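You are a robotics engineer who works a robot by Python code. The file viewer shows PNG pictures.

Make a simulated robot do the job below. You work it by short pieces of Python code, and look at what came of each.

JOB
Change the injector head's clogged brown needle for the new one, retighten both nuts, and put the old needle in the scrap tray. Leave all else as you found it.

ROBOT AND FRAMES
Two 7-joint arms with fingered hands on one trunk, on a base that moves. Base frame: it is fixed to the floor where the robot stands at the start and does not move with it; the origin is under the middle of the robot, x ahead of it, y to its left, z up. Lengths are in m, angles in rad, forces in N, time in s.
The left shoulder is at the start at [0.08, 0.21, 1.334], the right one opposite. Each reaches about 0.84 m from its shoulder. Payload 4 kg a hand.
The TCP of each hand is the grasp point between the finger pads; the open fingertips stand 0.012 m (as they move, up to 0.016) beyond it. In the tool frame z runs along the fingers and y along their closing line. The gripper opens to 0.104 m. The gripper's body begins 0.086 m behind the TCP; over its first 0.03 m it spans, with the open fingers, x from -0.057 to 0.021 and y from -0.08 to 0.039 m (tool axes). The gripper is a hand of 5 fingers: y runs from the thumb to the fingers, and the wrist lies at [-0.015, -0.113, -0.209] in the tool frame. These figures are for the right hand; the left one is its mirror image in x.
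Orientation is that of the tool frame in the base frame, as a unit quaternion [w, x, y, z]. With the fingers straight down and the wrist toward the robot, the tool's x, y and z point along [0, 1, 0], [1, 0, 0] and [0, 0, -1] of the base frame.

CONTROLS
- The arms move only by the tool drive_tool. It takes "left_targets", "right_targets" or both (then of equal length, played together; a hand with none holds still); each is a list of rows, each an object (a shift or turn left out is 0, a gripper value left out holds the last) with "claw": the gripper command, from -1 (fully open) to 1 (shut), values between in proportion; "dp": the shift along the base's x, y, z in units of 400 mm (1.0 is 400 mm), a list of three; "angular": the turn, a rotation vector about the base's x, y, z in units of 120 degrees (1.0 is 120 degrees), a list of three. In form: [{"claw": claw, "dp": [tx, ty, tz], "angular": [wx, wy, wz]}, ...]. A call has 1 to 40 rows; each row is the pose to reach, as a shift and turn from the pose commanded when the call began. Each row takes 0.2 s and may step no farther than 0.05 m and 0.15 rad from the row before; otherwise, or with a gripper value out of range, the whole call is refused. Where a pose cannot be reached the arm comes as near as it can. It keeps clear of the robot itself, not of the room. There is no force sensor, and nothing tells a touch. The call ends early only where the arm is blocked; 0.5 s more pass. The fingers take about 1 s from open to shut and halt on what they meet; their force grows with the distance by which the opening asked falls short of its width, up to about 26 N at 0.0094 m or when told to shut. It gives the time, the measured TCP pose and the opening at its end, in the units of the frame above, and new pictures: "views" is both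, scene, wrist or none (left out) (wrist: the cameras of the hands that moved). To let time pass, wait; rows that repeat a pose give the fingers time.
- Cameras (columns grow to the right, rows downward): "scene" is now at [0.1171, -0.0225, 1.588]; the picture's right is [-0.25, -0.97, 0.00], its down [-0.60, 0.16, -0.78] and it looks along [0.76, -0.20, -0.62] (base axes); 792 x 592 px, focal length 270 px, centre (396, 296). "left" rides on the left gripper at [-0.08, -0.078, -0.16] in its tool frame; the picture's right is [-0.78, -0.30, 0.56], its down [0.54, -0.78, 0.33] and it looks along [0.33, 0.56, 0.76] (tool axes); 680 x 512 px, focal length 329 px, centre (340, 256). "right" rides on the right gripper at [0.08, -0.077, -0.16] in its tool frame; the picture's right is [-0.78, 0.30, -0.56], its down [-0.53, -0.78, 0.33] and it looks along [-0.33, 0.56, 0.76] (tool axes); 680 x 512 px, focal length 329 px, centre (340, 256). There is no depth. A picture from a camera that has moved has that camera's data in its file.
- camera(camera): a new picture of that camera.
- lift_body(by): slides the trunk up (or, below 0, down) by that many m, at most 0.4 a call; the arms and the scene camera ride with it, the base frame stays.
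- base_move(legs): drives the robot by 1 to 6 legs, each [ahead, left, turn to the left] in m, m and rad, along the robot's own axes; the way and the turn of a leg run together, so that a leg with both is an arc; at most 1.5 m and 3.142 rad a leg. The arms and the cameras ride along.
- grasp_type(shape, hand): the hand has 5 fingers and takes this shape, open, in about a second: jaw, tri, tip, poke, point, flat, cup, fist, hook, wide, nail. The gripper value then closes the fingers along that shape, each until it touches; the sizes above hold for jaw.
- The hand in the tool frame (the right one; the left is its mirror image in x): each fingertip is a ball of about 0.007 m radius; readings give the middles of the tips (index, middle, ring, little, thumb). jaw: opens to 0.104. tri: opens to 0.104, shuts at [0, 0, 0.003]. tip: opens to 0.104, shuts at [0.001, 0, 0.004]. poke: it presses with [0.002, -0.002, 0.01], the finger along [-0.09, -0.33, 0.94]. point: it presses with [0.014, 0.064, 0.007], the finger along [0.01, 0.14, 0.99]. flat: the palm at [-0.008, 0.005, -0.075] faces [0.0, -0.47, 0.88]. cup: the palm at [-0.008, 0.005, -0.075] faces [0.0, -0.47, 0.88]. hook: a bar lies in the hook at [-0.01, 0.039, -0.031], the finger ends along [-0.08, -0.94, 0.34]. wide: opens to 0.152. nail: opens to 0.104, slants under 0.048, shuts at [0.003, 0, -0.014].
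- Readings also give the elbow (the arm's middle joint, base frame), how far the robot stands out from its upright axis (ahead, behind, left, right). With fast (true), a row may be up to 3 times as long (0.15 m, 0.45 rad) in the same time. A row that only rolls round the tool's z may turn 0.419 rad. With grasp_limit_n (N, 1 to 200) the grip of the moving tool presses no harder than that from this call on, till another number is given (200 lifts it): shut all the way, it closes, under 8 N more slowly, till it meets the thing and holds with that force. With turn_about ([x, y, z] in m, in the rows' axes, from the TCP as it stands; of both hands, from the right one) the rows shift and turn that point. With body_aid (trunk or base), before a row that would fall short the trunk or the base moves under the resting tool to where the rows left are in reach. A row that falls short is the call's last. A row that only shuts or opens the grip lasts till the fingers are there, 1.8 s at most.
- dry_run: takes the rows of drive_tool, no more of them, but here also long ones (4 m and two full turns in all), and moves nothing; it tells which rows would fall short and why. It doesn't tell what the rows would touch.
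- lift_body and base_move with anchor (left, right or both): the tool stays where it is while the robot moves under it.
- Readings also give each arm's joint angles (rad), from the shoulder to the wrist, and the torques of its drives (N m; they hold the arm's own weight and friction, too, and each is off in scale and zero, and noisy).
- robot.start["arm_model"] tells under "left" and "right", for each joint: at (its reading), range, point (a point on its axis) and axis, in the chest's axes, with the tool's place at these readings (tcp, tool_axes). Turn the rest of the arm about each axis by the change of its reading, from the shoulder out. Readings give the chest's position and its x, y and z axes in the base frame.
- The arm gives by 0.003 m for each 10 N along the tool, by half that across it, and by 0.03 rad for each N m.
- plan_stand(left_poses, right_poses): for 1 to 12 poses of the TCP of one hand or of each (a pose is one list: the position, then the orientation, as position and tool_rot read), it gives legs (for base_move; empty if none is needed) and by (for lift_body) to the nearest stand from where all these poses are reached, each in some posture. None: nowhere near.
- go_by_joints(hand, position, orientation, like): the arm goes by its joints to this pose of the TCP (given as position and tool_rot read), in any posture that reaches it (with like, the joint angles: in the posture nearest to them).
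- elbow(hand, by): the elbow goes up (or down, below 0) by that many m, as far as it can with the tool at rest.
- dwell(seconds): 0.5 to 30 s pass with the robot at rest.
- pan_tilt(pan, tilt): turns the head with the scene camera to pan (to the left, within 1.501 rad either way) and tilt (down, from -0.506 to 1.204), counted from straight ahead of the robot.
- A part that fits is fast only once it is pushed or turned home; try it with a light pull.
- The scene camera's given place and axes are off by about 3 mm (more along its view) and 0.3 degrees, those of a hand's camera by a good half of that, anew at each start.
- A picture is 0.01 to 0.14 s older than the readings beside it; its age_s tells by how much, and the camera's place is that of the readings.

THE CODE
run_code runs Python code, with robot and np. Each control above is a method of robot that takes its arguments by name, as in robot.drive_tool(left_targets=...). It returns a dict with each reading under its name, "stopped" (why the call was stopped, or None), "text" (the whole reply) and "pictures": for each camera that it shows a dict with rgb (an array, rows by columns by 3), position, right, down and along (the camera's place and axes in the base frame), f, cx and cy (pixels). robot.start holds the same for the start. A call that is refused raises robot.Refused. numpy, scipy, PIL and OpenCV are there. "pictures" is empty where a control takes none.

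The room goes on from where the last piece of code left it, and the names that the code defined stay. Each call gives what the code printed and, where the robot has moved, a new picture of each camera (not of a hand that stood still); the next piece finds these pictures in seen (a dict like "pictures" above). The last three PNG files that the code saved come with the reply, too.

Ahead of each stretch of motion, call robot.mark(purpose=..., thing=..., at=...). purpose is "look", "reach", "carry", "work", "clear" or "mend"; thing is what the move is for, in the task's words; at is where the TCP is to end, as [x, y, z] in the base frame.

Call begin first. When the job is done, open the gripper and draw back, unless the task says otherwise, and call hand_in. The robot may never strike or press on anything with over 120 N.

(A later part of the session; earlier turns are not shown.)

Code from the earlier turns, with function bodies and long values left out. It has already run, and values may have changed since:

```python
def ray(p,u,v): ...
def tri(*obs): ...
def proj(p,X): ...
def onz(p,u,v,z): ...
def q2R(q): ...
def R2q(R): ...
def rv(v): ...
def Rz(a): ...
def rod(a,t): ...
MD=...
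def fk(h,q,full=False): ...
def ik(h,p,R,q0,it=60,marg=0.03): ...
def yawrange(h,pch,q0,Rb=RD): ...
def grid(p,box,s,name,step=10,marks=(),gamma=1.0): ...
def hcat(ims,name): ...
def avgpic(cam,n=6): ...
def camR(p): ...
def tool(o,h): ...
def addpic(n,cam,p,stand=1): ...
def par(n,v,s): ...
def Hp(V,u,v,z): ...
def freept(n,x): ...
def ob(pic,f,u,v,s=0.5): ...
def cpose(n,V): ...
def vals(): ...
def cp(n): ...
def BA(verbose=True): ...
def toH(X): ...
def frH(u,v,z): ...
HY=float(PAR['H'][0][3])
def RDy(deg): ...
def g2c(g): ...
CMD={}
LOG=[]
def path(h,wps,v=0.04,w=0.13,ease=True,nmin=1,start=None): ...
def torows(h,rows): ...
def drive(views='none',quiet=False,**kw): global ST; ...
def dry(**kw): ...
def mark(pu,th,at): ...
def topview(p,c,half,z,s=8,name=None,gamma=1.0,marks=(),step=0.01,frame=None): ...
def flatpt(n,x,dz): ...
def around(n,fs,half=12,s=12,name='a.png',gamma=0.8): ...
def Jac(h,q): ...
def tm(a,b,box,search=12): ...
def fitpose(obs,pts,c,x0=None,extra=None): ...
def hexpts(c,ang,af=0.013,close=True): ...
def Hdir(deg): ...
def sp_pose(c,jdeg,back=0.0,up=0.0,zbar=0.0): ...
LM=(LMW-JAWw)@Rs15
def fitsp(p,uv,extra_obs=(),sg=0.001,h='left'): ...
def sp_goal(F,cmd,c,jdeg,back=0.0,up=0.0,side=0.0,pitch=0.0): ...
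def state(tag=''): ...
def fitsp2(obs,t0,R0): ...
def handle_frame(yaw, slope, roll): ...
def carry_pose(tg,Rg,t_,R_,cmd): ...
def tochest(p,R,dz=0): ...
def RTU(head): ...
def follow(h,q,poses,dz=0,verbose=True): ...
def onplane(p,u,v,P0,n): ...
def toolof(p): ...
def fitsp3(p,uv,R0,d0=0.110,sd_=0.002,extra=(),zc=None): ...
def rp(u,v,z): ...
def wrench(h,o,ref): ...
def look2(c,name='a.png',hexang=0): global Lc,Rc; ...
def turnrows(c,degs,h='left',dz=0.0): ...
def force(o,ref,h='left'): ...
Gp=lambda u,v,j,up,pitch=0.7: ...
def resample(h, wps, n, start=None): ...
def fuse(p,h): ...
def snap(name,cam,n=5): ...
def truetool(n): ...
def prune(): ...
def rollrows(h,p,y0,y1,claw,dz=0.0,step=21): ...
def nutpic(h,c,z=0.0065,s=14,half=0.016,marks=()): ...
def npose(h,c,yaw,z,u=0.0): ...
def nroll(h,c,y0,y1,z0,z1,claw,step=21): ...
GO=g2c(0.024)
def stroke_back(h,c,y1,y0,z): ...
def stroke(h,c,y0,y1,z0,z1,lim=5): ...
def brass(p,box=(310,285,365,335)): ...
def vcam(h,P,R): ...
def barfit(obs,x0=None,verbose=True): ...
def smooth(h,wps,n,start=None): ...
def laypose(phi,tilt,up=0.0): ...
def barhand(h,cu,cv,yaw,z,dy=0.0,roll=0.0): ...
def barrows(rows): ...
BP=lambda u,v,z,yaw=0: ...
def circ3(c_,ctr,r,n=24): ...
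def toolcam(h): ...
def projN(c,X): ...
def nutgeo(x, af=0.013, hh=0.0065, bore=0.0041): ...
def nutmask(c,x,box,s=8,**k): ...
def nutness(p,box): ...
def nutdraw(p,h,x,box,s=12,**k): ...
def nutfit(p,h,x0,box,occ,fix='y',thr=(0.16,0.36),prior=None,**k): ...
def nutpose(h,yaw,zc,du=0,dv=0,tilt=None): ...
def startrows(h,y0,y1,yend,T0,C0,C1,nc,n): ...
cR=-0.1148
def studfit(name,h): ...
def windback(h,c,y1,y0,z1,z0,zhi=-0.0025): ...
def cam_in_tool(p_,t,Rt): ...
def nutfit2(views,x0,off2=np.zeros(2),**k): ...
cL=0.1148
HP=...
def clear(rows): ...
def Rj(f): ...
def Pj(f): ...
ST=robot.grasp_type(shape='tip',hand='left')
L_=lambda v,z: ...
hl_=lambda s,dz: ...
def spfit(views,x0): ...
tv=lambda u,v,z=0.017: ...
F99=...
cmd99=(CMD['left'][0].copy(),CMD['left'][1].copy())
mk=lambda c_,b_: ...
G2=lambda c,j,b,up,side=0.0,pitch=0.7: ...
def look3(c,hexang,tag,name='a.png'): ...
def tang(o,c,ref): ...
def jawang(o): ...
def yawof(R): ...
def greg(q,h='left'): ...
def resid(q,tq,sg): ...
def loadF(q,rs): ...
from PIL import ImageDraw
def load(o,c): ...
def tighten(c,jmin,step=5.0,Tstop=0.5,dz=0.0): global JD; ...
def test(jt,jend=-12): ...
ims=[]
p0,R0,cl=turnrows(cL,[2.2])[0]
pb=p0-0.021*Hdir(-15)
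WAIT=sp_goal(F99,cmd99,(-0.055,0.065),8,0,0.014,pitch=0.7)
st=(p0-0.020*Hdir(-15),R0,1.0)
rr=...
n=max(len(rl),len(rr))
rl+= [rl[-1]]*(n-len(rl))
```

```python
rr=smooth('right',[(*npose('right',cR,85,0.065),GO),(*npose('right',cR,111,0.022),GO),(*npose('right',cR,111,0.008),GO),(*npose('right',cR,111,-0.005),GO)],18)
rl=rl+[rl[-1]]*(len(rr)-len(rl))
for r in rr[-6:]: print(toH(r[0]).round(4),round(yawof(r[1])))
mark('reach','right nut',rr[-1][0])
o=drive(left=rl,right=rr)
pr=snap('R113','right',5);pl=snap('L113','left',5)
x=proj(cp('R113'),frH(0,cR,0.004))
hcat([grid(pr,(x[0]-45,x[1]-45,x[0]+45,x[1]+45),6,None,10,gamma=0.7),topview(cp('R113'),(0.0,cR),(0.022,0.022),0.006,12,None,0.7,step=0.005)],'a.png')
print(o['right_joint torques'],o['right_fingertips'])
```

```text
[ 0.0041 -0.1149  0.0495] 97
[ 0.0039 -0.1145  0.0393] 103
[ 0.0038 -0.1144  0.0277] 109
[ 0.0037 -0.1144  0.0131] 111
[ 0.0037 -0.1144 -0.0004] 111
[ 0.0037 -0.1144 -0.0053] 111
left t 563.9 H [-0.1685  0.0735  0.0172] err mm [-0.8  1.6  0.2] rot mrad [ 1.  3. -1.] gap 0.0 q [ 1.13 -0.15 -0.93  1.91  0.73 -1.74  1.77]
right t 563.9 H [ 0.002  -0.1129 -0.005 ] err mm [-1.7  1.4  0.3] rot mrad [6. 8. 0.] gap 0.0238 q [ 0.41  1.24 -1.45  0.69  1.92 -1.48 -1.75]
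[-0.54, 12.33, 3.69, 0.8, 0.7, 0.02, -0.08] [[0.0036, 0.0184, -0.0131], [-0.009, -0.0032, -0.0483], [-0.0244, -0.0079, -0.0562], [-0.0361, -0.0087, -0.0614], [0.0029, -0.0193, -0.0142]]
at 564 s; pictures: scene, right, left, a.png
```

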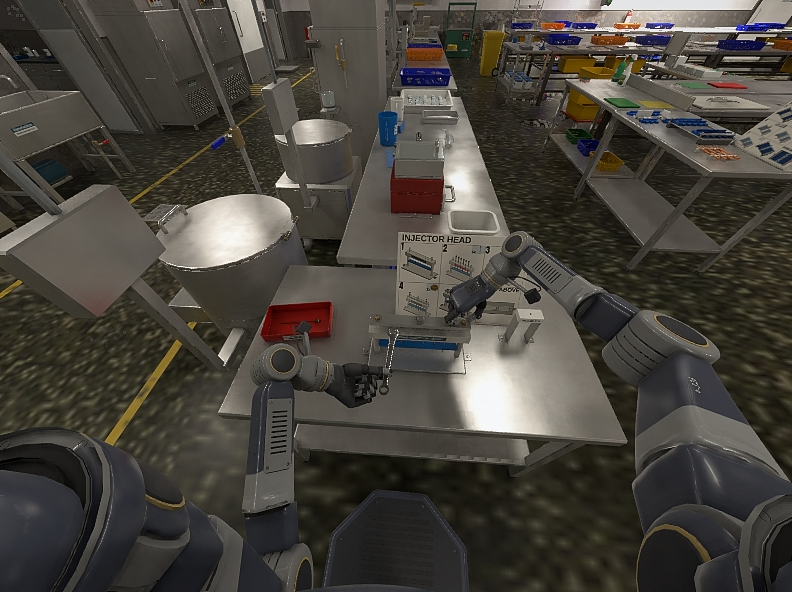

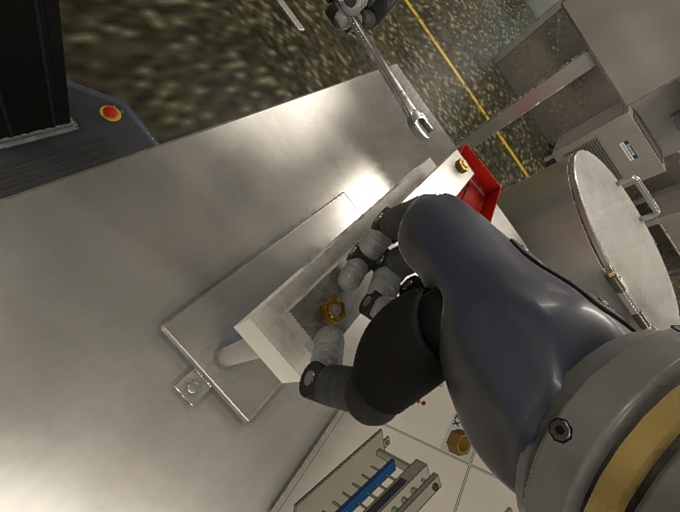

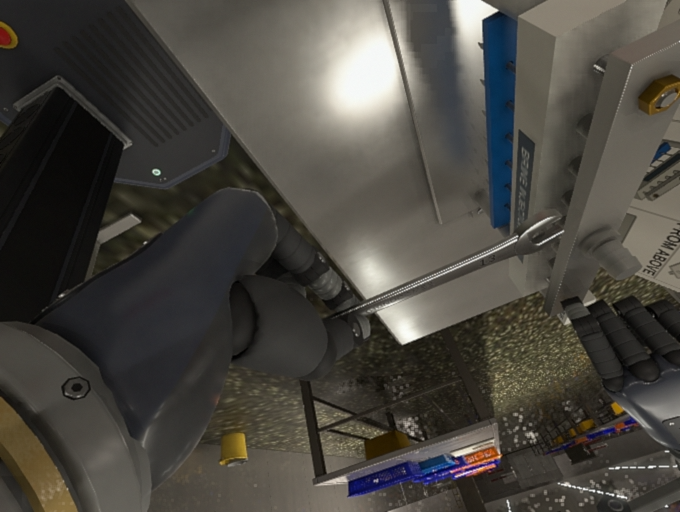

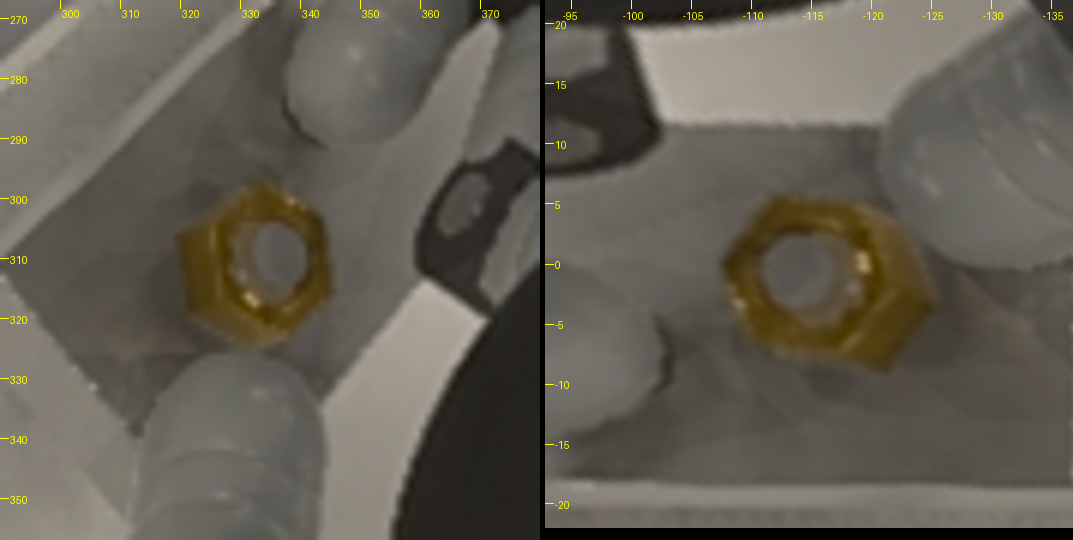

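```python
mark('work','right nut',npose('right',cR,10,-0.005)[0])
P_,R_=npose('right',cR,111,-0.005)
o=drive(right=[(P_,R_,1.0)],grasp_limit_n=14)
print(o['right_fingertips'][0],o['right_fingertips'][4],o['right_joint torques'],'left gap',o['left_finger_gap'])
pr=snap('R114','right',3)
x=proj(cp('R114'),frH(0,cR,0.004))
hcat([grid(pr,(x[0]-45,x[1]-45,x[0]+45,x[1]+45),6,None,10,gamma=0.7),topview(cp('R114'),(0.0,cR),(0.022,0.022),0.006,12,None,0.7,step=0.005)],'a.png')
```

```text
right t 565.4 H [ 0.0028 -0.1124 -0.0054] err mm [-0.9  1.9 -0.1] rot mrad [6. 8. 0.] gap 0.0079 q [ 0.41  1.24 -1.45  0.69  1.92 -1.48 -1.75]
[0.0032, 0.0105, -0.0136] [0.0028, -0.0137, -0.0149] [0.39, 11.68, 3.23, 0.95, 0.4, 0.0, 0.0] left gap 0.0
at 565 s; pictures: scene, right, a.png
```

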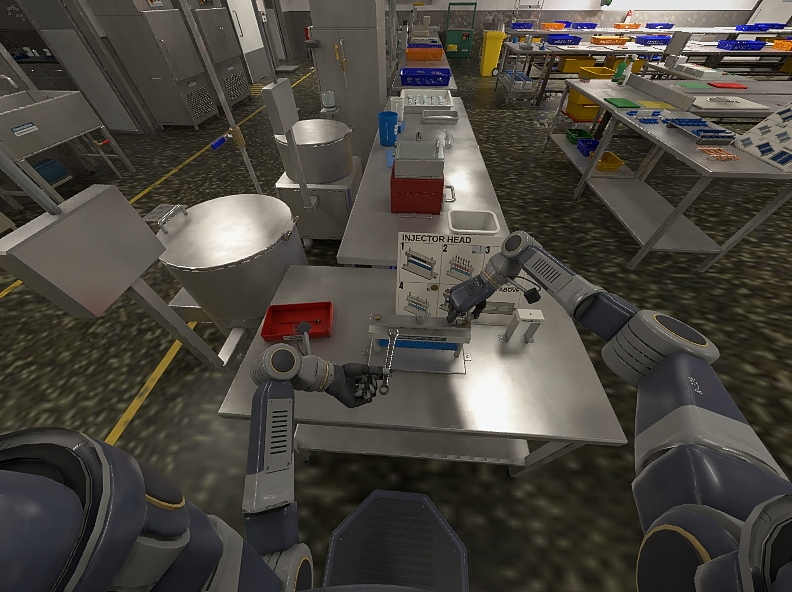

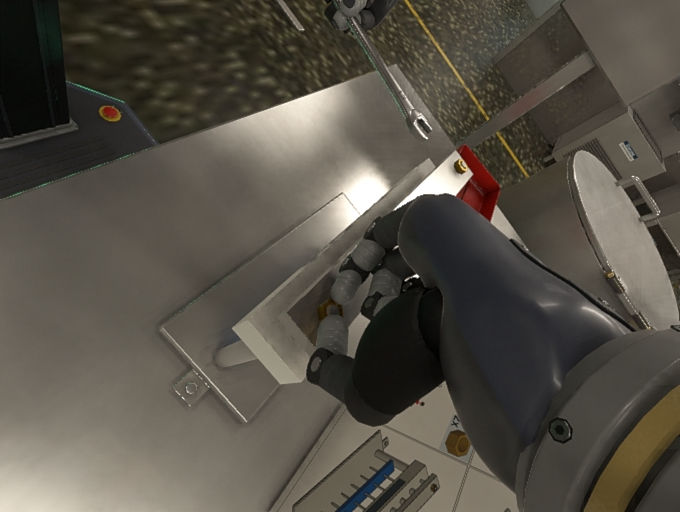

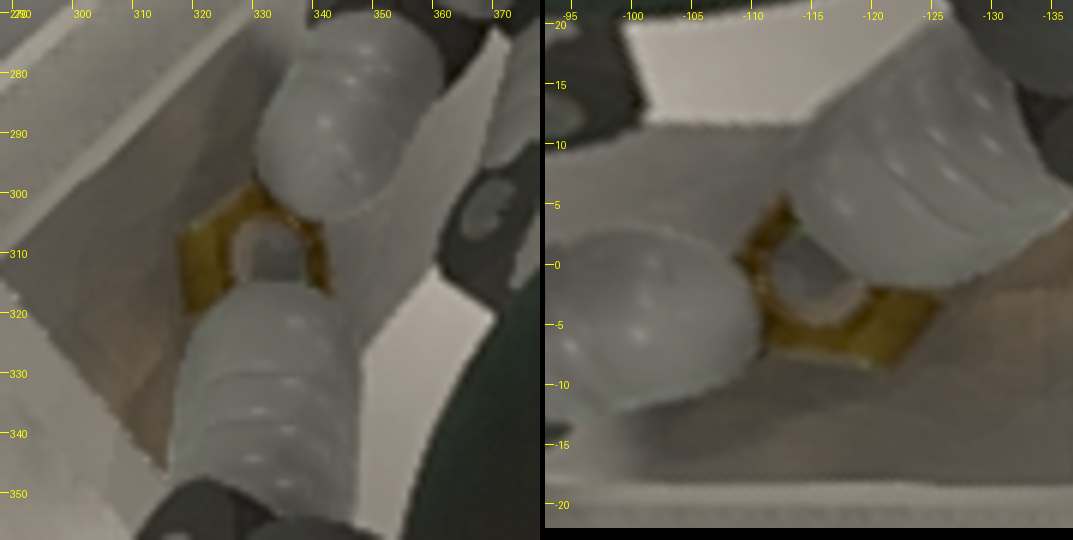

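```python
def rlook(tag,name='a.png'):
    pr=snap('R'+tag,'right',3);p=cp('R'+tag)
    x=proj(p,frH(0,cR,0.004))
    hcat([grid(pr,(x[0]-45,x[1]-45,x[0]+45,x[1]+45),6,None,10,gamma=0.7),topview(p,(0.0,cR),(0.022,0.022),0.006,12,None,0.7,step=0.005)],name)
o=drive(right=nroll('right',cR,111,61,-0.005,-0.0055,1.0))
print(o['right_fingertips'][0],o['right_fingertips'][4],o['right_joint torques'])
rlook('115')
```

```text
right t 566.6 H [ 0.0067 -0.1156 -0.0035] err mm [2.5 1.3 2.3] rot mrad [ 4. -6.  0.] gap 0.0068 q [ 0.77  1.2  -1.61  1.27  1.63 -0.88 -0.71]
[0.0032, 0.0105, -0.0136] [-0.0003, -0.013, -0.015] [-0.57, 8.01, 2.86, 2.4, 0.56, -0.17, 0.07]
at 567 s; pictures: scene, right, a.png
```

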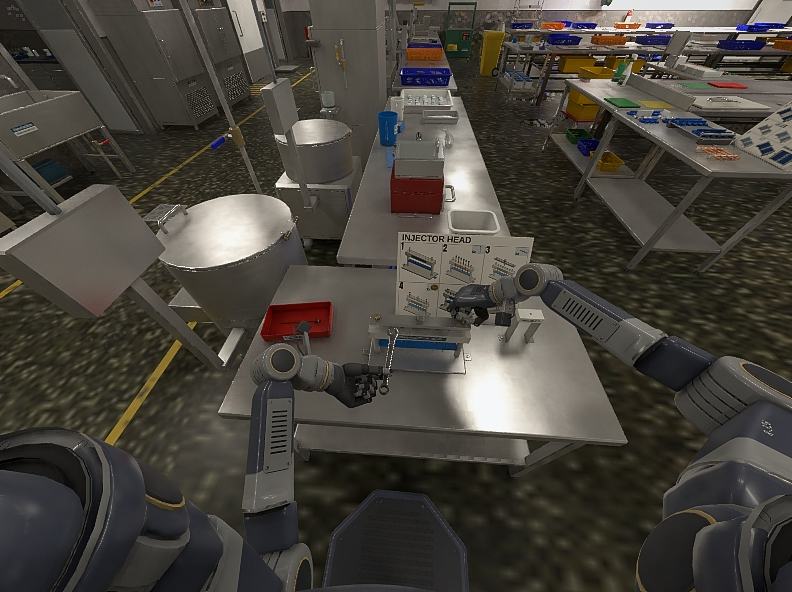

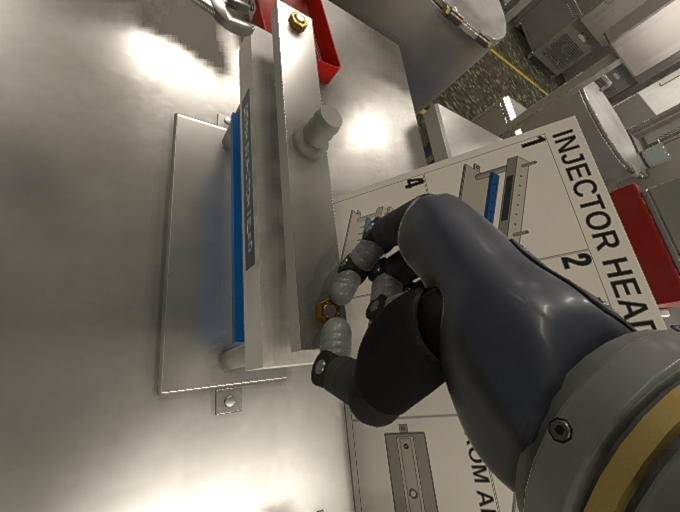

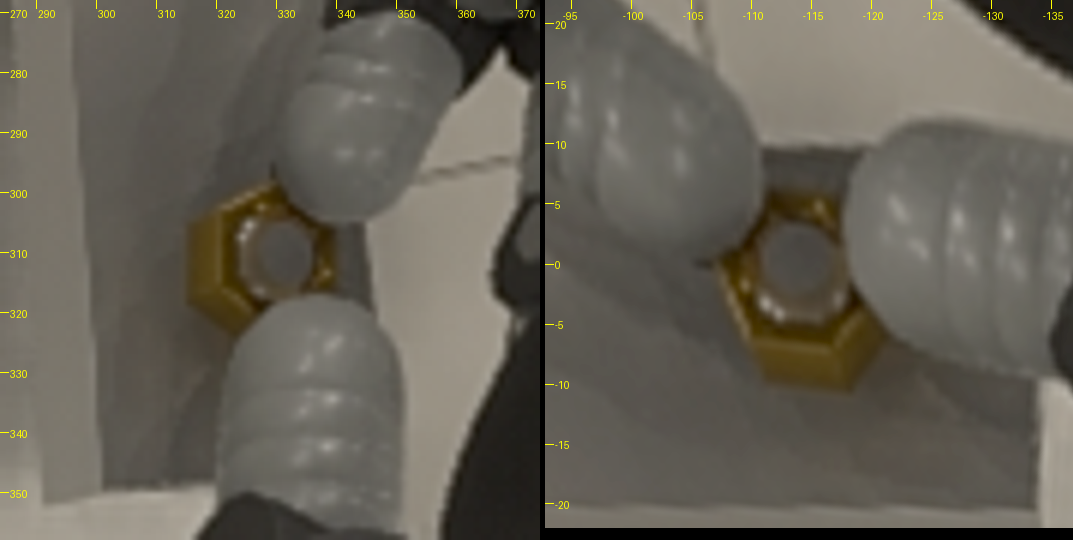

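```python
o=drive(right=nroll('right',cR,61,36,-0.0055,-0.0062,1.0))
print(o['right_fingertips'][0],o['right_fingertips'][4],o['right_joint torques'])
rlook('116')
```

```text
right t 567.5 H [ 0.0051 -0.1184 -0.003 ] err mm [ 1.5 -0.2  3.5] rot mrad [ 10. -10.   0.] gap 0.0067 q [ 0.82  1.24 -1.75  1.47  1.19 -0.71  0.11]
[0.0029, 0.0105, -0.0135] [-0.001, -0.013, -0.0148] [-1.09, 7.11, 2.62, 2.42, 0.68, 0.36, 0.11]
at 568 s; pictures: scene, right, a.png
```

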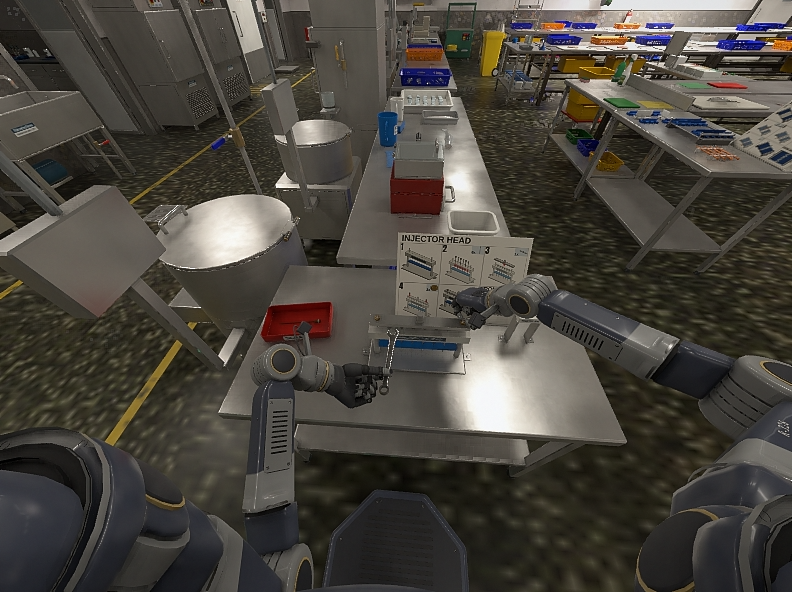

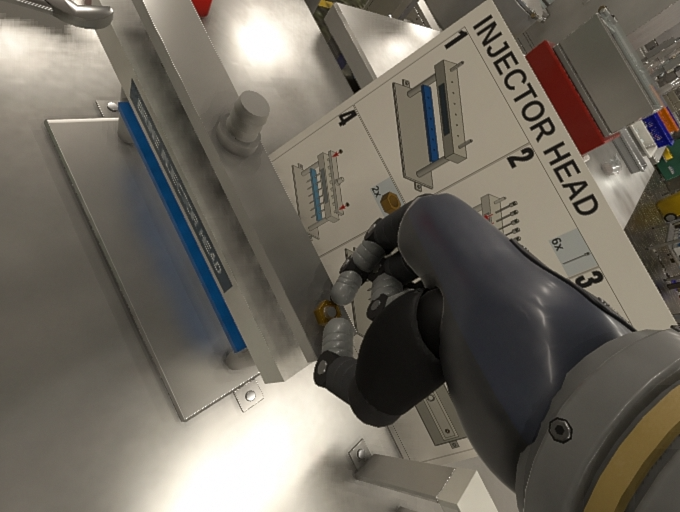

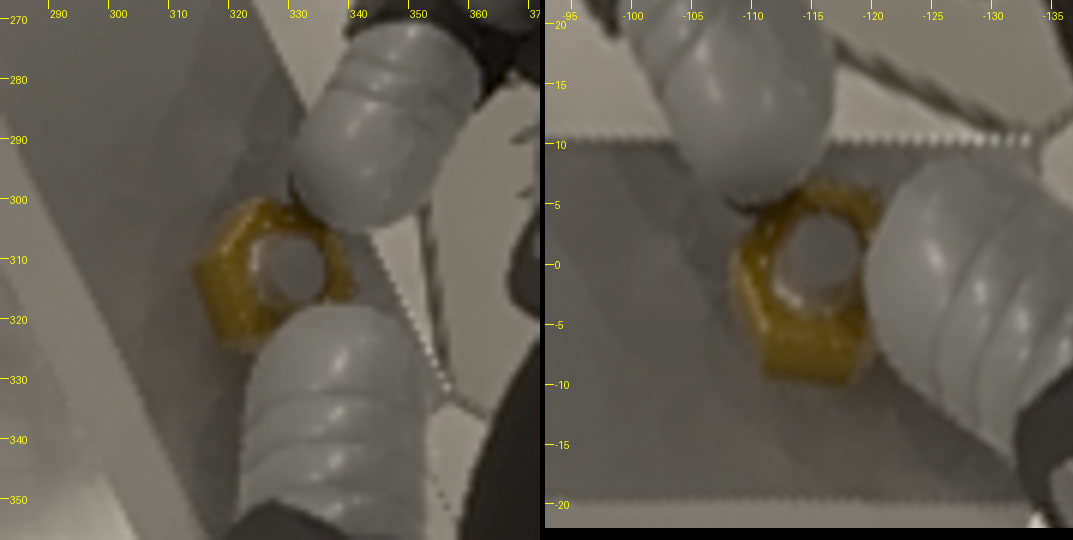

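```python
pl=snap('L116','left',6)
hcat([grid(cp(n),(505,195,585,275),6,None,10,gamma=0.7) for n in ('L100','L108','L116')],'a.png')
p=cp('R113');x=proj(p,frH(-0.055,0.065,0.018))
grid(p,(x[0]-30,x[1]-30,x[0]+30,x[1]+30),10,'b.png',10,gamma=0.8,marks=[proj(p,frH(-0.055,0.065,0.014)+Rz(HY+np.radians(8))@l_) for l_ in LM])
pL=cp('L116')
def pred(pl,pose_cmd):
    D=pose_cmd[1]@cmd99[1].T
    return [proj(pl,pose_cmd[0]+D@(F99[0]+F99[1]@l_-cmd99[0])) for l_ in LM]
print(np.round(pred(pL,truetool('L116')),1)); print(np.round(pred(cp('L100'),truetool('L100')),1))
```

```text
[[560.2 223.7]
 [560.6 237.2]
 [476.9 267.7]
 [534.3 239.4]
 [535.6 251.2]
 [515.9 243.8]
 [515.2 260.1]]
[[560.2 223.7]
 [560.6 237.2]
 [476.9 267.7]
 [534.3 239.4]
 [535.6 251.2]
 [515.9 243.8]
 [515.2 260.1]]
at 568 s; pictures: a.png, b.png
```

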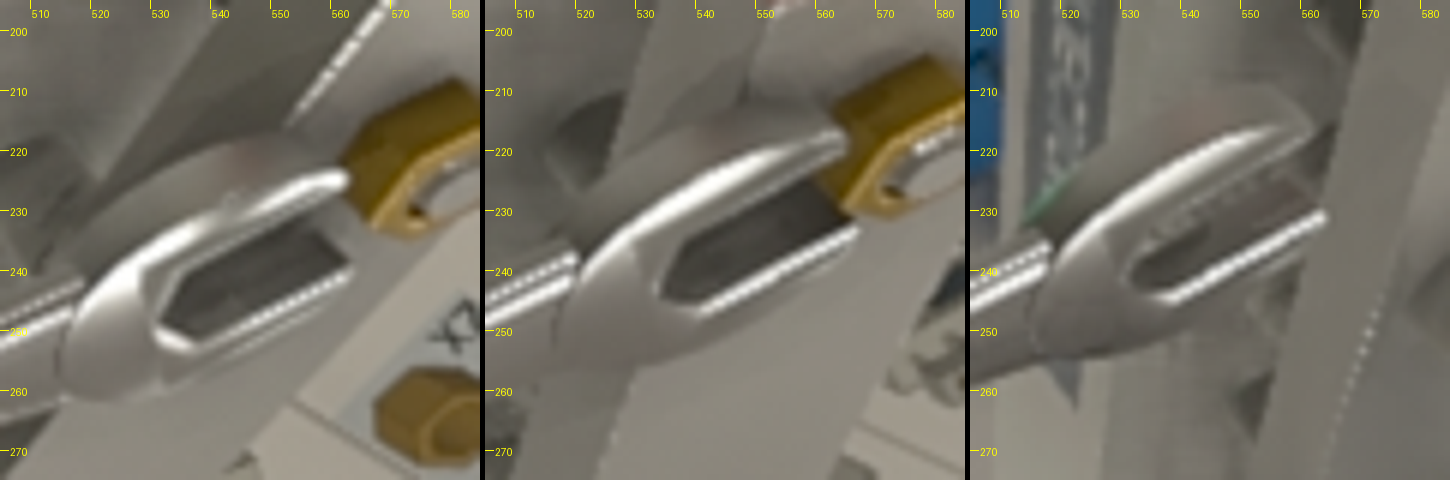

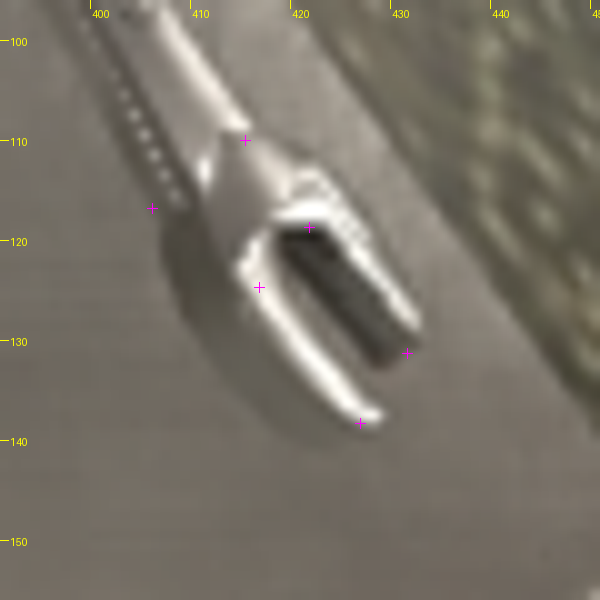

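```python
p=cp('R113');xn=proj(p,frH(0,cL,0.0074))
im1=grid(p,(xn[0]-15,xn[1]-15,xn[0]+15,xn[1]+15),14,None,5,gamma=0.8,marks=[xn])
pL=cp('L113');xl=proj(pL,frH(0,cL,0.0074))
im2=grid(pL,(xl[0]-30,xl[1]-25,680,xl[1]+25),8,None,5,gamma=0.8,marks=[xl])
hcat([im1,im2],'a.png');print(xn,xl)
C0=frH(-0.055,0.065,0.014);Rj=Rz(HY+np.radians(8));tipm=C0+Rj@((LM[0]+LM[1])/2)
JL=np.array([(proj(pL,tipm+0.001*Rj[:,k])-proj(pL,tipm)) for k in range(3)]).T
JR=np.array([(proj(p,tipm+0.001*Rj[:,k])-proj(p,tipm)) for k in range(3)]).T
print(JL,JR);print(proj(pL,C0+Rj@LM[0]),proj(pL,C0+Rj@LM[1]),proj(p,C0+Rj@LM[0]),proj(p,C0+Rj@LM[1]))
```

```text
[465.5604 164.3511] [670.1226 100.2378]
[[ 1.9164  0.0014  1.2202]
 [-0.9435 -0.9444  1.339 ]] [[ 0.7356  0.3359  0.885 ]
 [ 0.8872 -0.4691 -0.7144]]
[561.8989 224.0393] [562.3163 237.4554] [431.7492 131.3189] [427.0413 138.3307]
at 568 s; pictures: a.png
```

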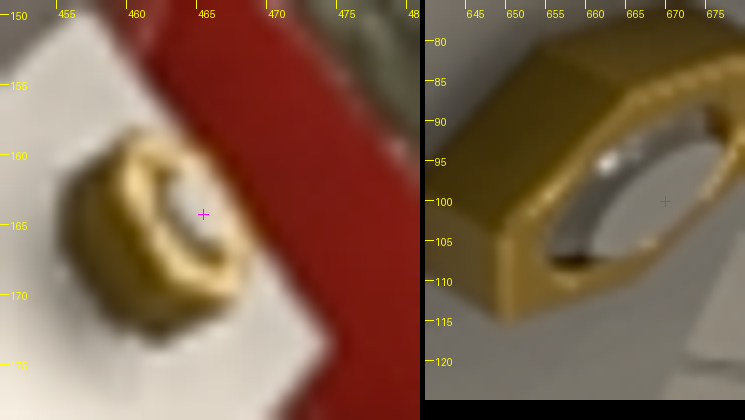

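```python
R5P=(frH(-0.029,-0.158,0.149),RDy(20))
R5P=(np.array([0.9642,-0.1459,1.1312]),RDy(20))
mark('clear','right nut',R5P[0])
P_,R_,_=CMD['right']
o=drive(right=[(P_+[0,0,0.001],R_,GO)],quiet=True)
rr=smooth('right',[(*npose('right',cR,36,0.02),GO),(*R5P,GO)],9)
JD=23.0;SIDE=-0.0056
rl=smooth('left',[(*sp_goal(F99,cmd99,(-0.048,-0.06),18,0,0.012,pitch=0.7),1.0),(*G2(cR,JD,0.032,0.007,side=SIDE),1.0),(*G2(cR,JD,0.021,0.001,side=SIDE),1.0)],14)
rl=[tuple(CMD['left'])]+rl
rr=rr+[rr[-1]]*(len(rl)-len(rr))
dry(left=rl,right=rr)
mark('reach','right nut',rl[-1][0])
o=drive(left=rl,right=rr)
def look4(c,hexang,tag):
    pl=snap('L'+tag,'left',5);pr=snap('R'+tag,'right',5)
    hcat([grid(cp('L'+tag),(505,190,605,280),6.5,None,10,gamma=0.7),topview(cp('R'+tag),(-0.007,c),(0.025,0.025),0.0055,12,None,0.7,step=0.005,marks=[hexpts((0.0,c),hexang),[(-0.03*np.cos(np.radians(hexang)),c-0.03*np.sin(np.radians(hexang))),(0,c)]])],'a.png')
look4(cR,25.5,'117')
```

```text
every row is in reach
left fingertips at the last pose, as now bent (base frame): [[0.87, -0.167, 0.984], [0.819, -0.131, 0.993], [0.802, -0.138, 0.996], [0.79, -0.143, 0.999], [0.87, -0.168, 0.995]]
right fingertips at the last pose, as now bent (base frame): [[0.974, -0.132, 1.145], [0.966, -0.153, 1.188], [0.973, -0.167, 1.195], [0.981, -0.178, 1.201], [0.947, -0.157, 1.146]]
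left t 572.6 H [-0.1289 -0.151   0.0056] err mm [-1.2 -0.3  1.6] rot mrad [4. 2. 4.] gap 0.0 q [ 1.34 -0.54 -1.67  1.61  0.09 -1.08  2.25]
right t 572.6 H [-0.0304 -0.1578  0.1495] err mm [-1.   1.9 -0.1] rot mrad [ 2. -4.  0.] gap 0.0237 q [ 0.98  1.55 -1.53  1.81  1.24 -1.04  0.55]
at 573 s; pictures: scene, right, left, a.png
```

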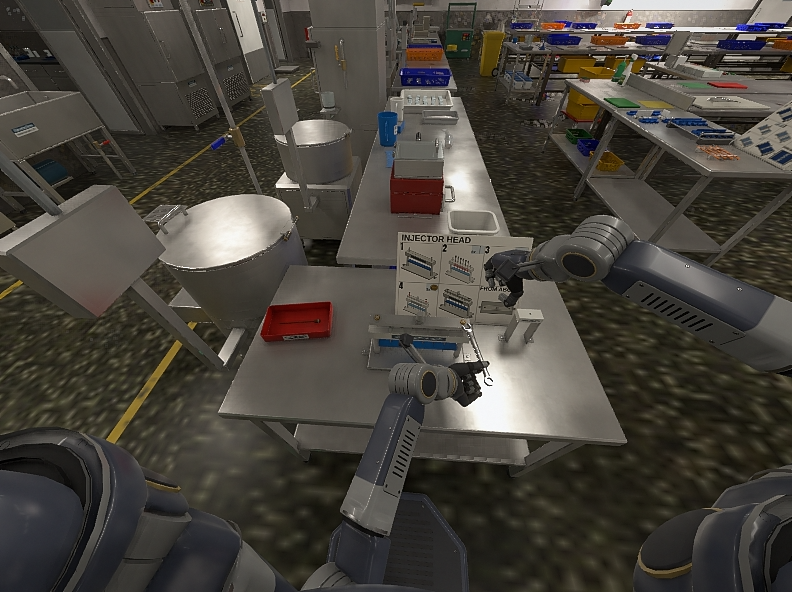

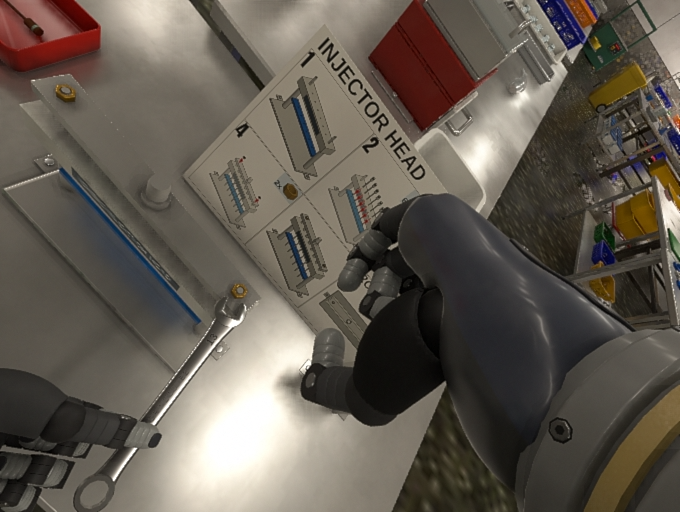

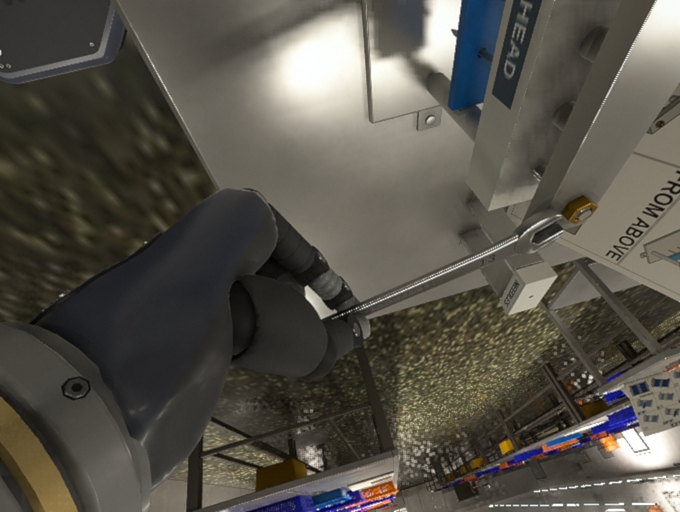

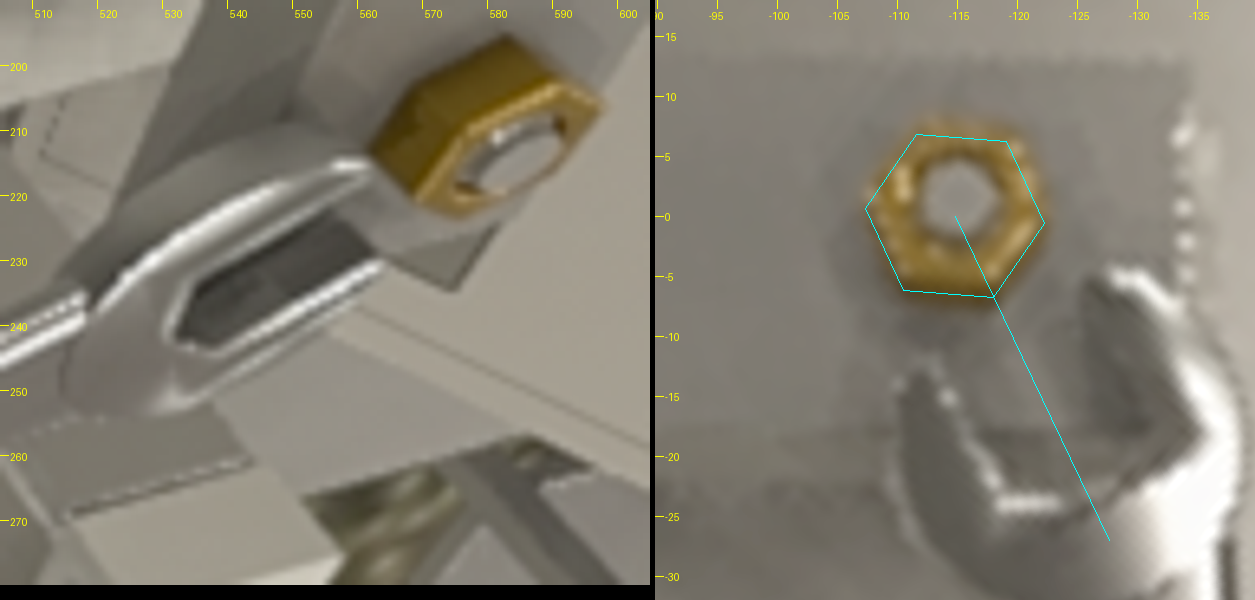

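```python
JD=21.7;UP=-0.0002
rows=smooth('left',[(*G2(cR,JD,0.016,UP,side=SIDE),1.0),(*G2(cR,JD,0.001,UP,side=SIDE),1.0)],5)
mark('work','right nut',rows[-1][0])
o=drive(left=rows);print(load(o,cR))
look4(cR,25.5,'118')
```

```text
left t 574.0 H [-0.1124 -0.1397  0.0042] err mm [-2.4  0.7  1.4] rot mrad [5. 4. 7.] gap 0.0 q [ 1.45 -0.55 -1.7   1.58  0.13 -1.13  2.17]
{'T': -0.0, 'sd': 0.14, 'push': 1.7, 'Fz': -0.1}
at 574 s; pictures: scene, left, a.png
```

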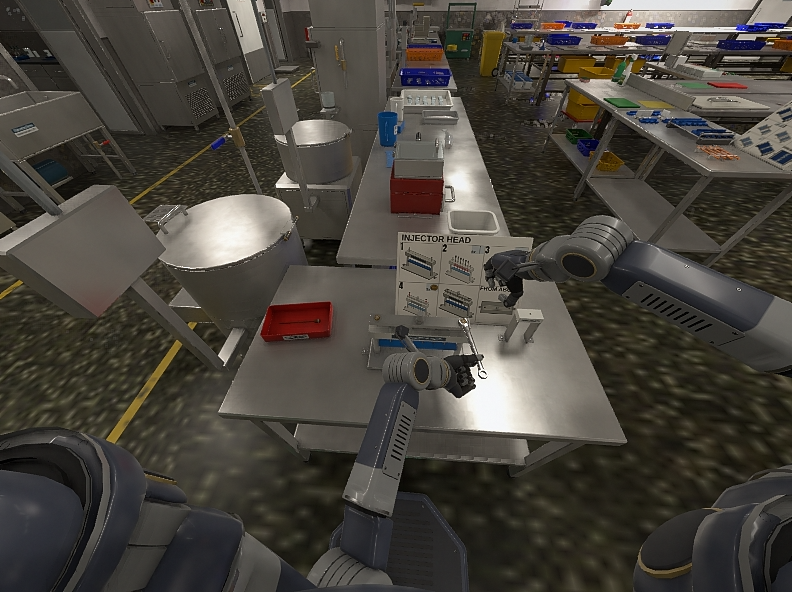

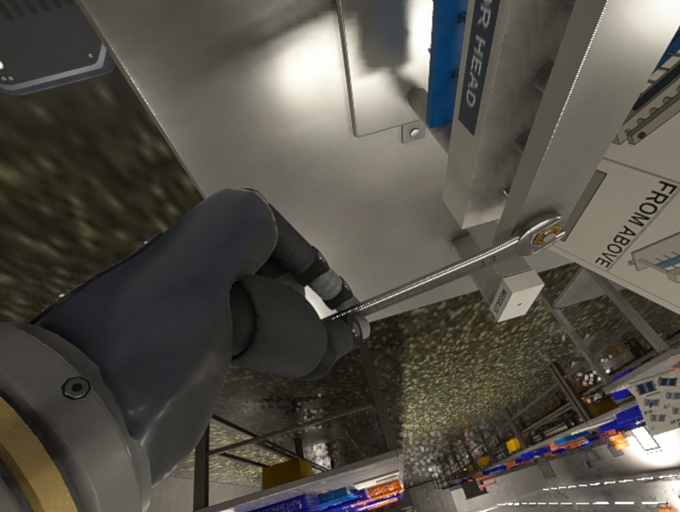

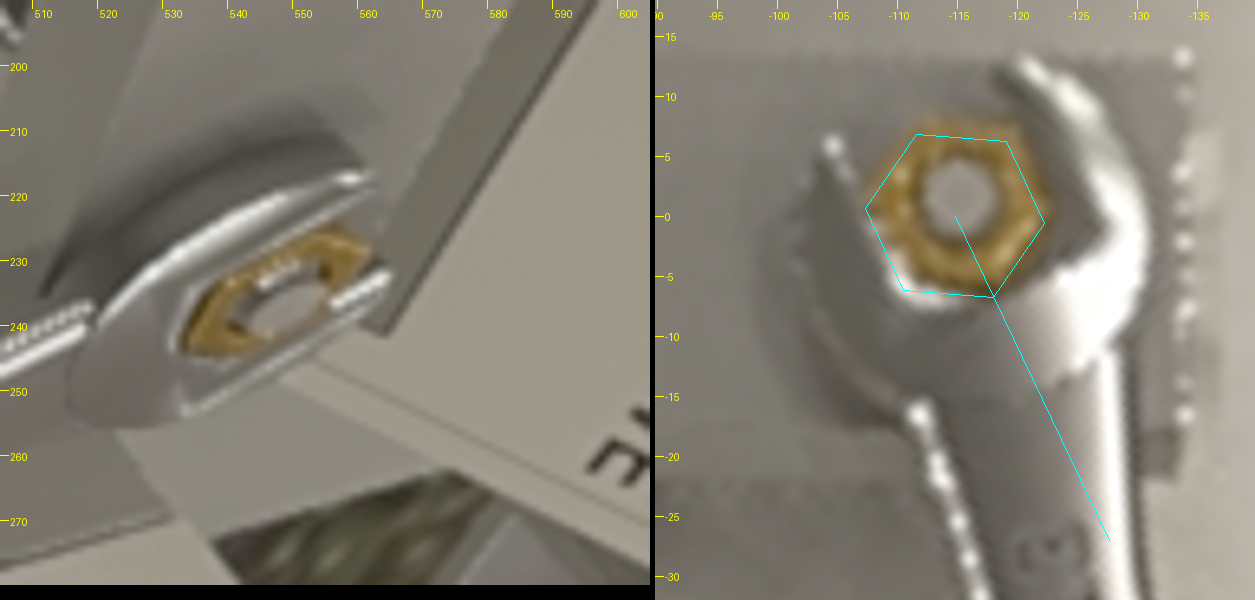

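```python
rows=turnrows(cR,-np.arange(2.5,48,2.5));dry(left=rows)
out=follow('left',np.array(ST['left_joint angles']),[(r[0],r[1]) for r in rows[1::2]])
for r in rows[9::3]:
    X=np.array([toH(r[0]+r[1]@h_) for h_ in HP]);print(X.round(3).tolist())
print(ST['left_fingertips'],ST['left_elbow'])
```

```text
left hand would fall short: row 10, 11, 12, 13, 14, 15, 16, 17, 18, 19 (row 10: joint 1 at its end (1 is at the shoulder); short by 0.003 m and 0.017 rad; another posture of the arm reaches the last pose; with body_aid the robot looks for a place from which the rows are in reach)
left fingertips at the last pose, as now bent (base frame): [[0.872, -0.064, 0.983], [0.865, -0.001, 0.992], [0.849, 0.006, 0.995], [0.837, 0.012, 0.998], [0.871, -0.064, 0.994]]
[-0.112 -0.131  0.003] [ 1.55 -0.53 -1.74  1.56  0.22 -1.22  2.05] 0.0 elbow [ 0.05  0.06 -0.26]
[-0.113 -0.121  0.003] [ 1.64 -0.51 -1.78  1.55  0.27 -1.32  1.95] 0.0 elbow [ 0.07  0.07 -0.26]
[-0.113 -0.111  0.003] [ 1.74 -0.52 -1.82  1.53  0.31 -1.42  1.85] 0.0 elbow [ 0.08  0.07 -0.26]
[-0.112 -0.101  0.003] [ 1.84 -0.55 -1.84  1.49  0.3  -1.52  1.73] 0.0 elbow [ 0.1   0.06 -0.26]
[-0.11  -0.092  0.003] [ 1.84 -0.87 -1.46  1.46 -0.06 -1.68  1.34] 0.0327 elbow [ 0.12 -0.02 -0.19]
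[-0.108 -0.082  0.003] [ 1.84 -0.85 -1.47  1.44 -0.06 -1.81  1.3 ] 0.0805 elbow [ 0.12 -0.01 -0.2 ]
[-0.105 -0.073  0.003] [ 1.84 -0.83 -1.48  1.43 -0.06 -1.94  1.25] 0.1221 elbow [ 0.12 -0.01 -0.2 ]
[-0.101 -0.064  0.003] [ 1.84 -0.82 -1.49  1.42 -0.06 -1.98  1.2 ] 0.1408 elbow [ 0.12 -0.01 -0.2 ]
[-0.096 -0.055  0.003] [ 1.84 -0.79 -1.49  1.42 -0.06 -1.98  1.14] 0.1442 elbow [ 0.11 -0.   -0.21]
[[-0.111, -0.099, -0.033], [-0.109, -0.104, 0.037], [-0.172, -0.031, -0.032], [-0.09, -0.027, -0.037], [-0.174, 0.039, -0.026], [-0.092, 0.042, -0.028], [-0.112, -0.028, 0.083], [-0.01, 0.066, 0.092], [-0.131, 0.107, 0.133]]
[[-0.108, -0.084, -0.033], [-0.107, -0.09, 0.037], [-0.159, -0.009, -0.032], [-0.078, -0.016, -0.037], [-0.153, 0.06, -0.026], [-0.071, 0.053, -0.028], [-0.099, -0.014, 0.083], [0.013, 0.065, 0.092], [-0.101, 0.122, 0.133]]
[[-0.103, -0.07, -0.033], [-0.103, -0.076, 0.037], [-0.144, 0.011, -0.032], [-0.064, -0.007, -0.037], [-0.129, 0.079, -0.026], [-0.049, 0.061, -0.028], [-0.086, -0.002, 0.083], [0.037, 0.062, 0.092], [-0.07, 0.133, 0.133]]
[[-0.096, -0.057, -0.033], [-0.097, -0.063, 0.037], [-0.126, 0.029, -0.032], [-0.049, 0.001, -0.037], [-0.102, 0.094, -0.026], [-0.025, 0.066, -0.028], [-0.07, 0.008, 0.083], [0.059, 0.056, 0.092], [-0.037, 0.14, 0.133]]
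[[-0.0019, 0.0017, 0.0039], [0.0075, -0.0021, -0.059], [0.0246, -0.0045, -0.0661], [0.0373, -0.0056, -0.0711], [0.0, -0.0082, 0.0026]] [0.4302, -0.0478, 1.0749]
at 574 s; pictures: scene
```

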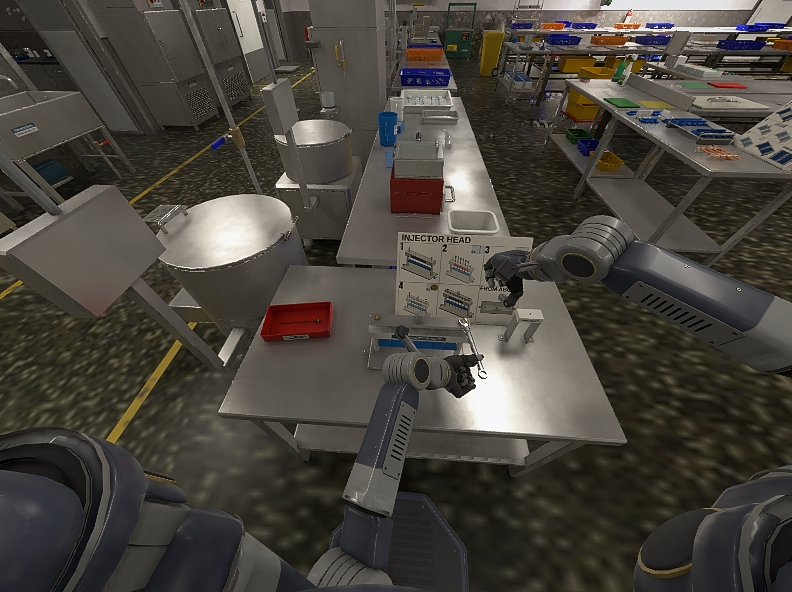

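```python
def selfmotion(q0,pose,n=60,ds=0.06):
    out=[]
    p_,R_=tochest(*pose)
    for sg in (-1,1):
        q=np.array(q0,float);prev=None;lst=[]
        for k in range(n):
            pp,RR,pts,axs=fk('left',q,True);J=np.r_[np.cross(axs,pp-pts).T,0.3*axs.T];N=np.linalg.svd(J)[2][-1]
            if prev is None: N=N*np.sign(N[0])*sg
            else: N=N*np.sign(N@prev)
            prev=N;qn=q+ds*N
            if (qn<MD['left']['rng'][:,0]+0.02).any() or (qn>MD['left']['rng'][:,1]-0.02).any(): break
            q,e=ik('left',p_,R_,qn,30,marg=0.0);lst.append(q.copy())
        out=lst[::-1]+[np.array(q0)] if sg<0 else out+lst
    return out
q=np.array(ST['left_joint angles']);P0=(CMD['left'][0],CMD['left'][1])
q,_=ik('left',*tochest(*P0),q,50)
sm=selfmotion(q,P0)
for q_ in sm[::4]:
    el=fk('left',q_,True)[2][3]
    r1=follow('left',q_,[(r[0],r[1]) for r in turnrows(cR,-np.arange(4,48,4))],verbose=False)
    r2=follow('left',q_,[(r[0],r[1]) for r in turnrows(cR,np.arange(4,52,4))],verbose=False)
    f=lambda r:sum(1 for a in r if a[1]<1e-3)*4
    print(q_.round(2),'elbow',el.round(2),'range',JD-f(r1),JD+f(r2))
```

```text
[ 1.57 -1.13 -1.17  1.56 -0.18 -1.11  1.51] elbow [ 0.06 -0.06 -0.12] range 1.6999999999999993 53.7
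[ 1.52 -1.   -1.28  1.56 -0.11 -1.13  1.65] elbow [ 0.04 -0.04 -0.16] range 1.6999999999999993 53.7
[ 1.48 -0.87 -1.39  1.56 -0.04 -1.14  1.8 ] elbow [ 0.04 -0.02 -0.19] range 1.6999999999999993 53.7
[ 1.46 -0.74 -1.51  1.56  0.04 -1.14  1.95] elbow [ 0.03  0.01 -0.22] range 1.6999999999999993 53.7
[ 1.46 -0.61 -1.64  1.56  0.11 -1.13  2.09] elbow [ 0.04  0.04 -0.25] range 1.6999999999999993 53.7
[ 1.49 -0.5  -1.79  1.56  0.17 -1.12  2.21] elbow [ 0.05  0.07 -0.27] range 1.6999999999999993 53.7
[ 1.56 -0.4  -1.95  1.56  0.22 -1.1   2.33] elbow [ 0.06  0.1  -0.28] range 1.6999999999999993 53.7
[ 1.66 -0.33 -2.13  1.56  0.26 -1.08  2.41] elbow [ 0.07  0.12 -0.29] range 1.6999999999999993 53.7
[ 1.79 -0.28 -2.31  1.56  0.29 -1.06  2.48] elbow [ 0.08  0.14 -0.29] range 1.6999999999999993 53.7
at 574 s; pictures: none, as the robot has not moved
```

```python
def window(shift):
    # shift: body displacement in H axes
    d=Rz(HY)@np.array(shift);q_=q.copy()
    for f in np.linspace(0,1,9)[1:]: q_,e=ik('left',*tochest(P0[0]-f*d,P0[1]),q_,60)
    r1=follow('left',q_,[(r[0]-d,r[1]) for r in turnrows(cR,-np.arange(3,48,3))],verbose=False)
    f=lambda r:next((i for i,a in enumerate(r) if a[1]>1e-3),len(r))
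    k=f(r1);qq=r1[k-1][0]
    r2=follow('left',qq,[(r[0]-d,r[1]) for r in turnrows(cR,np.arange(-3*k,52,3))],verbose=False);k2=f(r2)
    print(shift,'q',q_.round(2),'lo',round(JD-3*k),qq.round(2),'hi',round(JD-3*k+3*(k2-1)),r2[k2-1][0].round(2))
for s in [(0,0,0.06),(0,0,0.12),(0,0,-0.08),(0.05,0,0),(0.08,0,0),(0,-0.08,0),(0,-0.12,0),(0,-0.16,0),(0,-0.2,0),(0.04,-0.12,0)]: window(s)
print(ST['stands out'],ST['robot x, y, heading'],ST['trunk travel left (down, up)'],toH(np.r_[ST['robot x, y, heading'][:2],0]))
for i in (41,42,44,50): print(LOG[i][7].round(2))
```

```text
(0, 0, 0.06) q [ 1.47 -0.49 -1.67  1.4   0.24 -0.96  2.07] lo 1 [ 1.84 -0.61 -1.64  1.32  0.23 -1.43  1.5 ] hi 58 [ 1.54 -1.12 -1.16  1.01 -1.17 -0.17  2.96]
(0, 0, 0.12) q [ 1.54 -0.45 -1.69  1.19  0.35 -0.81  1.93] lo 7 [ 1.82 -0.43 -1.82  1.15  0.46 -1.12  1.62] hi 70 [ 1.84 -1.01 -1.17  0.4   0.21  0.44  1.63]
(0, 0, -0.08) q [ 1.54 -0.68 -1.82  1.73 -0.   -1.35  2.22] lo 1 [ 1.84 -0.85 -1.71  1.64 -0.   -1.76  1.63] hi 55 [ 1.37 -1.12 -1.58  1.4  -0.93 -0.69  2.9 ]
(0.05, 0, 0) q [ 1.15 -0.48 -1.54  1.69  0.14 -1.08  2.28] lo -11 [ 1.84 -0.62 -1.69  1.53  0.22 -1.78  1.45] hi 55 [ 1.25 -1.12 -1.29  1.35 -0.95 -0.4   2.88]
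(0.08, 0, 0) q [ 0.94 -0.47 -1.41  1.76  0.12 -1.04  2.34] lo -17 [ 1.84 -0.54 -1.73  1.56  0.29 -1.86  1.43] hi 52 [ 1.13 -1.12 -1.24  1.45 -0.82 -0.41  2.76]
(0, -0.08, 0) q [ 1.42 -0.39 -1.56  1.72  0.33 -1.26  2.09] lo 7 [ 1.83 -0.39 -1.78  1.64  0.45 -1.57  1.78] hi 64 [ 1.37 -1.01 -1.4   1.39 -0.89 -0.49  2.97]
(0, -0.12, 0) q [ 1.38 -0.31 -1.46  1.77  0.43 -1.32  2.05] lo 10 [ 1.81 -0.3  -1.74  1.69  0.53 -1.57  1.81] hi 70 [ 1.4  -1.09 -1.29  1.42 -0.96 -0.42  2.97]
(0, -0.16, 0) q [ 1.36 -0.25 -1.34  1.8   0.52 -1.39  2.  ] lo 13 [ 1.81 -0.18 -1.72  1.74  0.64 -1.55  1.87] hi 73 [ 1.42 -1.12 -1.21  1.5  -0.84 -0.4   2.81]
(0, -0.2, 0) q [ 1.38 -0.2  -1.25  1.82  0.6  -1.47  1.93] lo -23 [ 0.83  0.78 -1.17  1.14  1.53 -1.65  1.46] hi 43 [ 1.78  0.17 -2.3   1.87  0.3  -0.93  2.94]
(0.04, -0.12, 0) q [ 0.99 -0.37 -1.09  1.88  0.42 -1.3   2.04] lo -23 [ 0.77  0.57 -1.11  1.37  1.35 -1.62  1.64] hi 67 [ 1.25 -1.12 -1.18  1.56 -0.81 -0.39  2.8 ]
[0.582, 0.27, 0.287, 0.538] [0.4095, -0.1156, 0.289] [-0.709, 0.131] [-0.5507  0.0324 -0.9816]
[ 0.02 -0.1   0.    1.88  0.7  -1.33  2.14]
[-0.22  0.23 -0.21  1.56  0.78 -1.38  2.1 ]
[-0.22  0.3  -0.2   1.48  0.79 -1.37  2.08]
[-0.47  0.21 -0.28  1.59  0.32 -1.    2.83]
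at 574 s; pictures: none, as the robot has not moved
```

```python
mark('work','right nut',turnrows(cR,[-20])[0][0])
tighten(cR,1.6,Tstop=0.6,dz=-0.0005)
look4(cR,JD+6,'119')
```

```text
JD 16.7 meas 16.8 err [-2.2  1.4  1.7] {'T': -0.17, 'sd': 0.12, 'push': 1.6, 'Fz': 1.0} tips [-0.0019  0.0017  0.0039] [ 0.     -0.0082  0.0026] q [ 1.52 -0.52 -1.73  1.58  0.22 -1.22  2.05]
JD 11.7 meas 12.0 err [-1.5 -2.3  0.9] {'T': -0.54, 'sd': 0.11, 'push': 1.1, 'Fz': 0.4} tips [-0.0019  0.0017  0.0039] [ 0.     -0.0082  0.0026] q [ 1.61 -0.52 -1.76  1.57  0.26 -1.32  1.96]
JD 6.699999999999999 meas 6.7 err [-1.1 -1.7  1. ] {'T': -0.55, 'sd': 0.1, 'push': 0.4, 'Fz': 0.2} tips [-0.0019  0.0017  0.0039] [ 0.     -0.0082  0.0026] q [ 1.72 -0.51 -1.82  1.55  0.32 -1.42  1.86]
JD 1.6999999999999993 meas 1.9 err [-2.  -2.4  1.8] {'T': -0.63, 'sd': 0.09, 'push': -0.0, 'Fz': 0.3} tips [-0.0019  0.0017  0.0039] [ 0.     -0.0082  0.0026] q [ 1.81 -0.56 -1.8   1.51  0.29 -1.53  1.72]
at 578 s; pictures: scene, left, a.png
```

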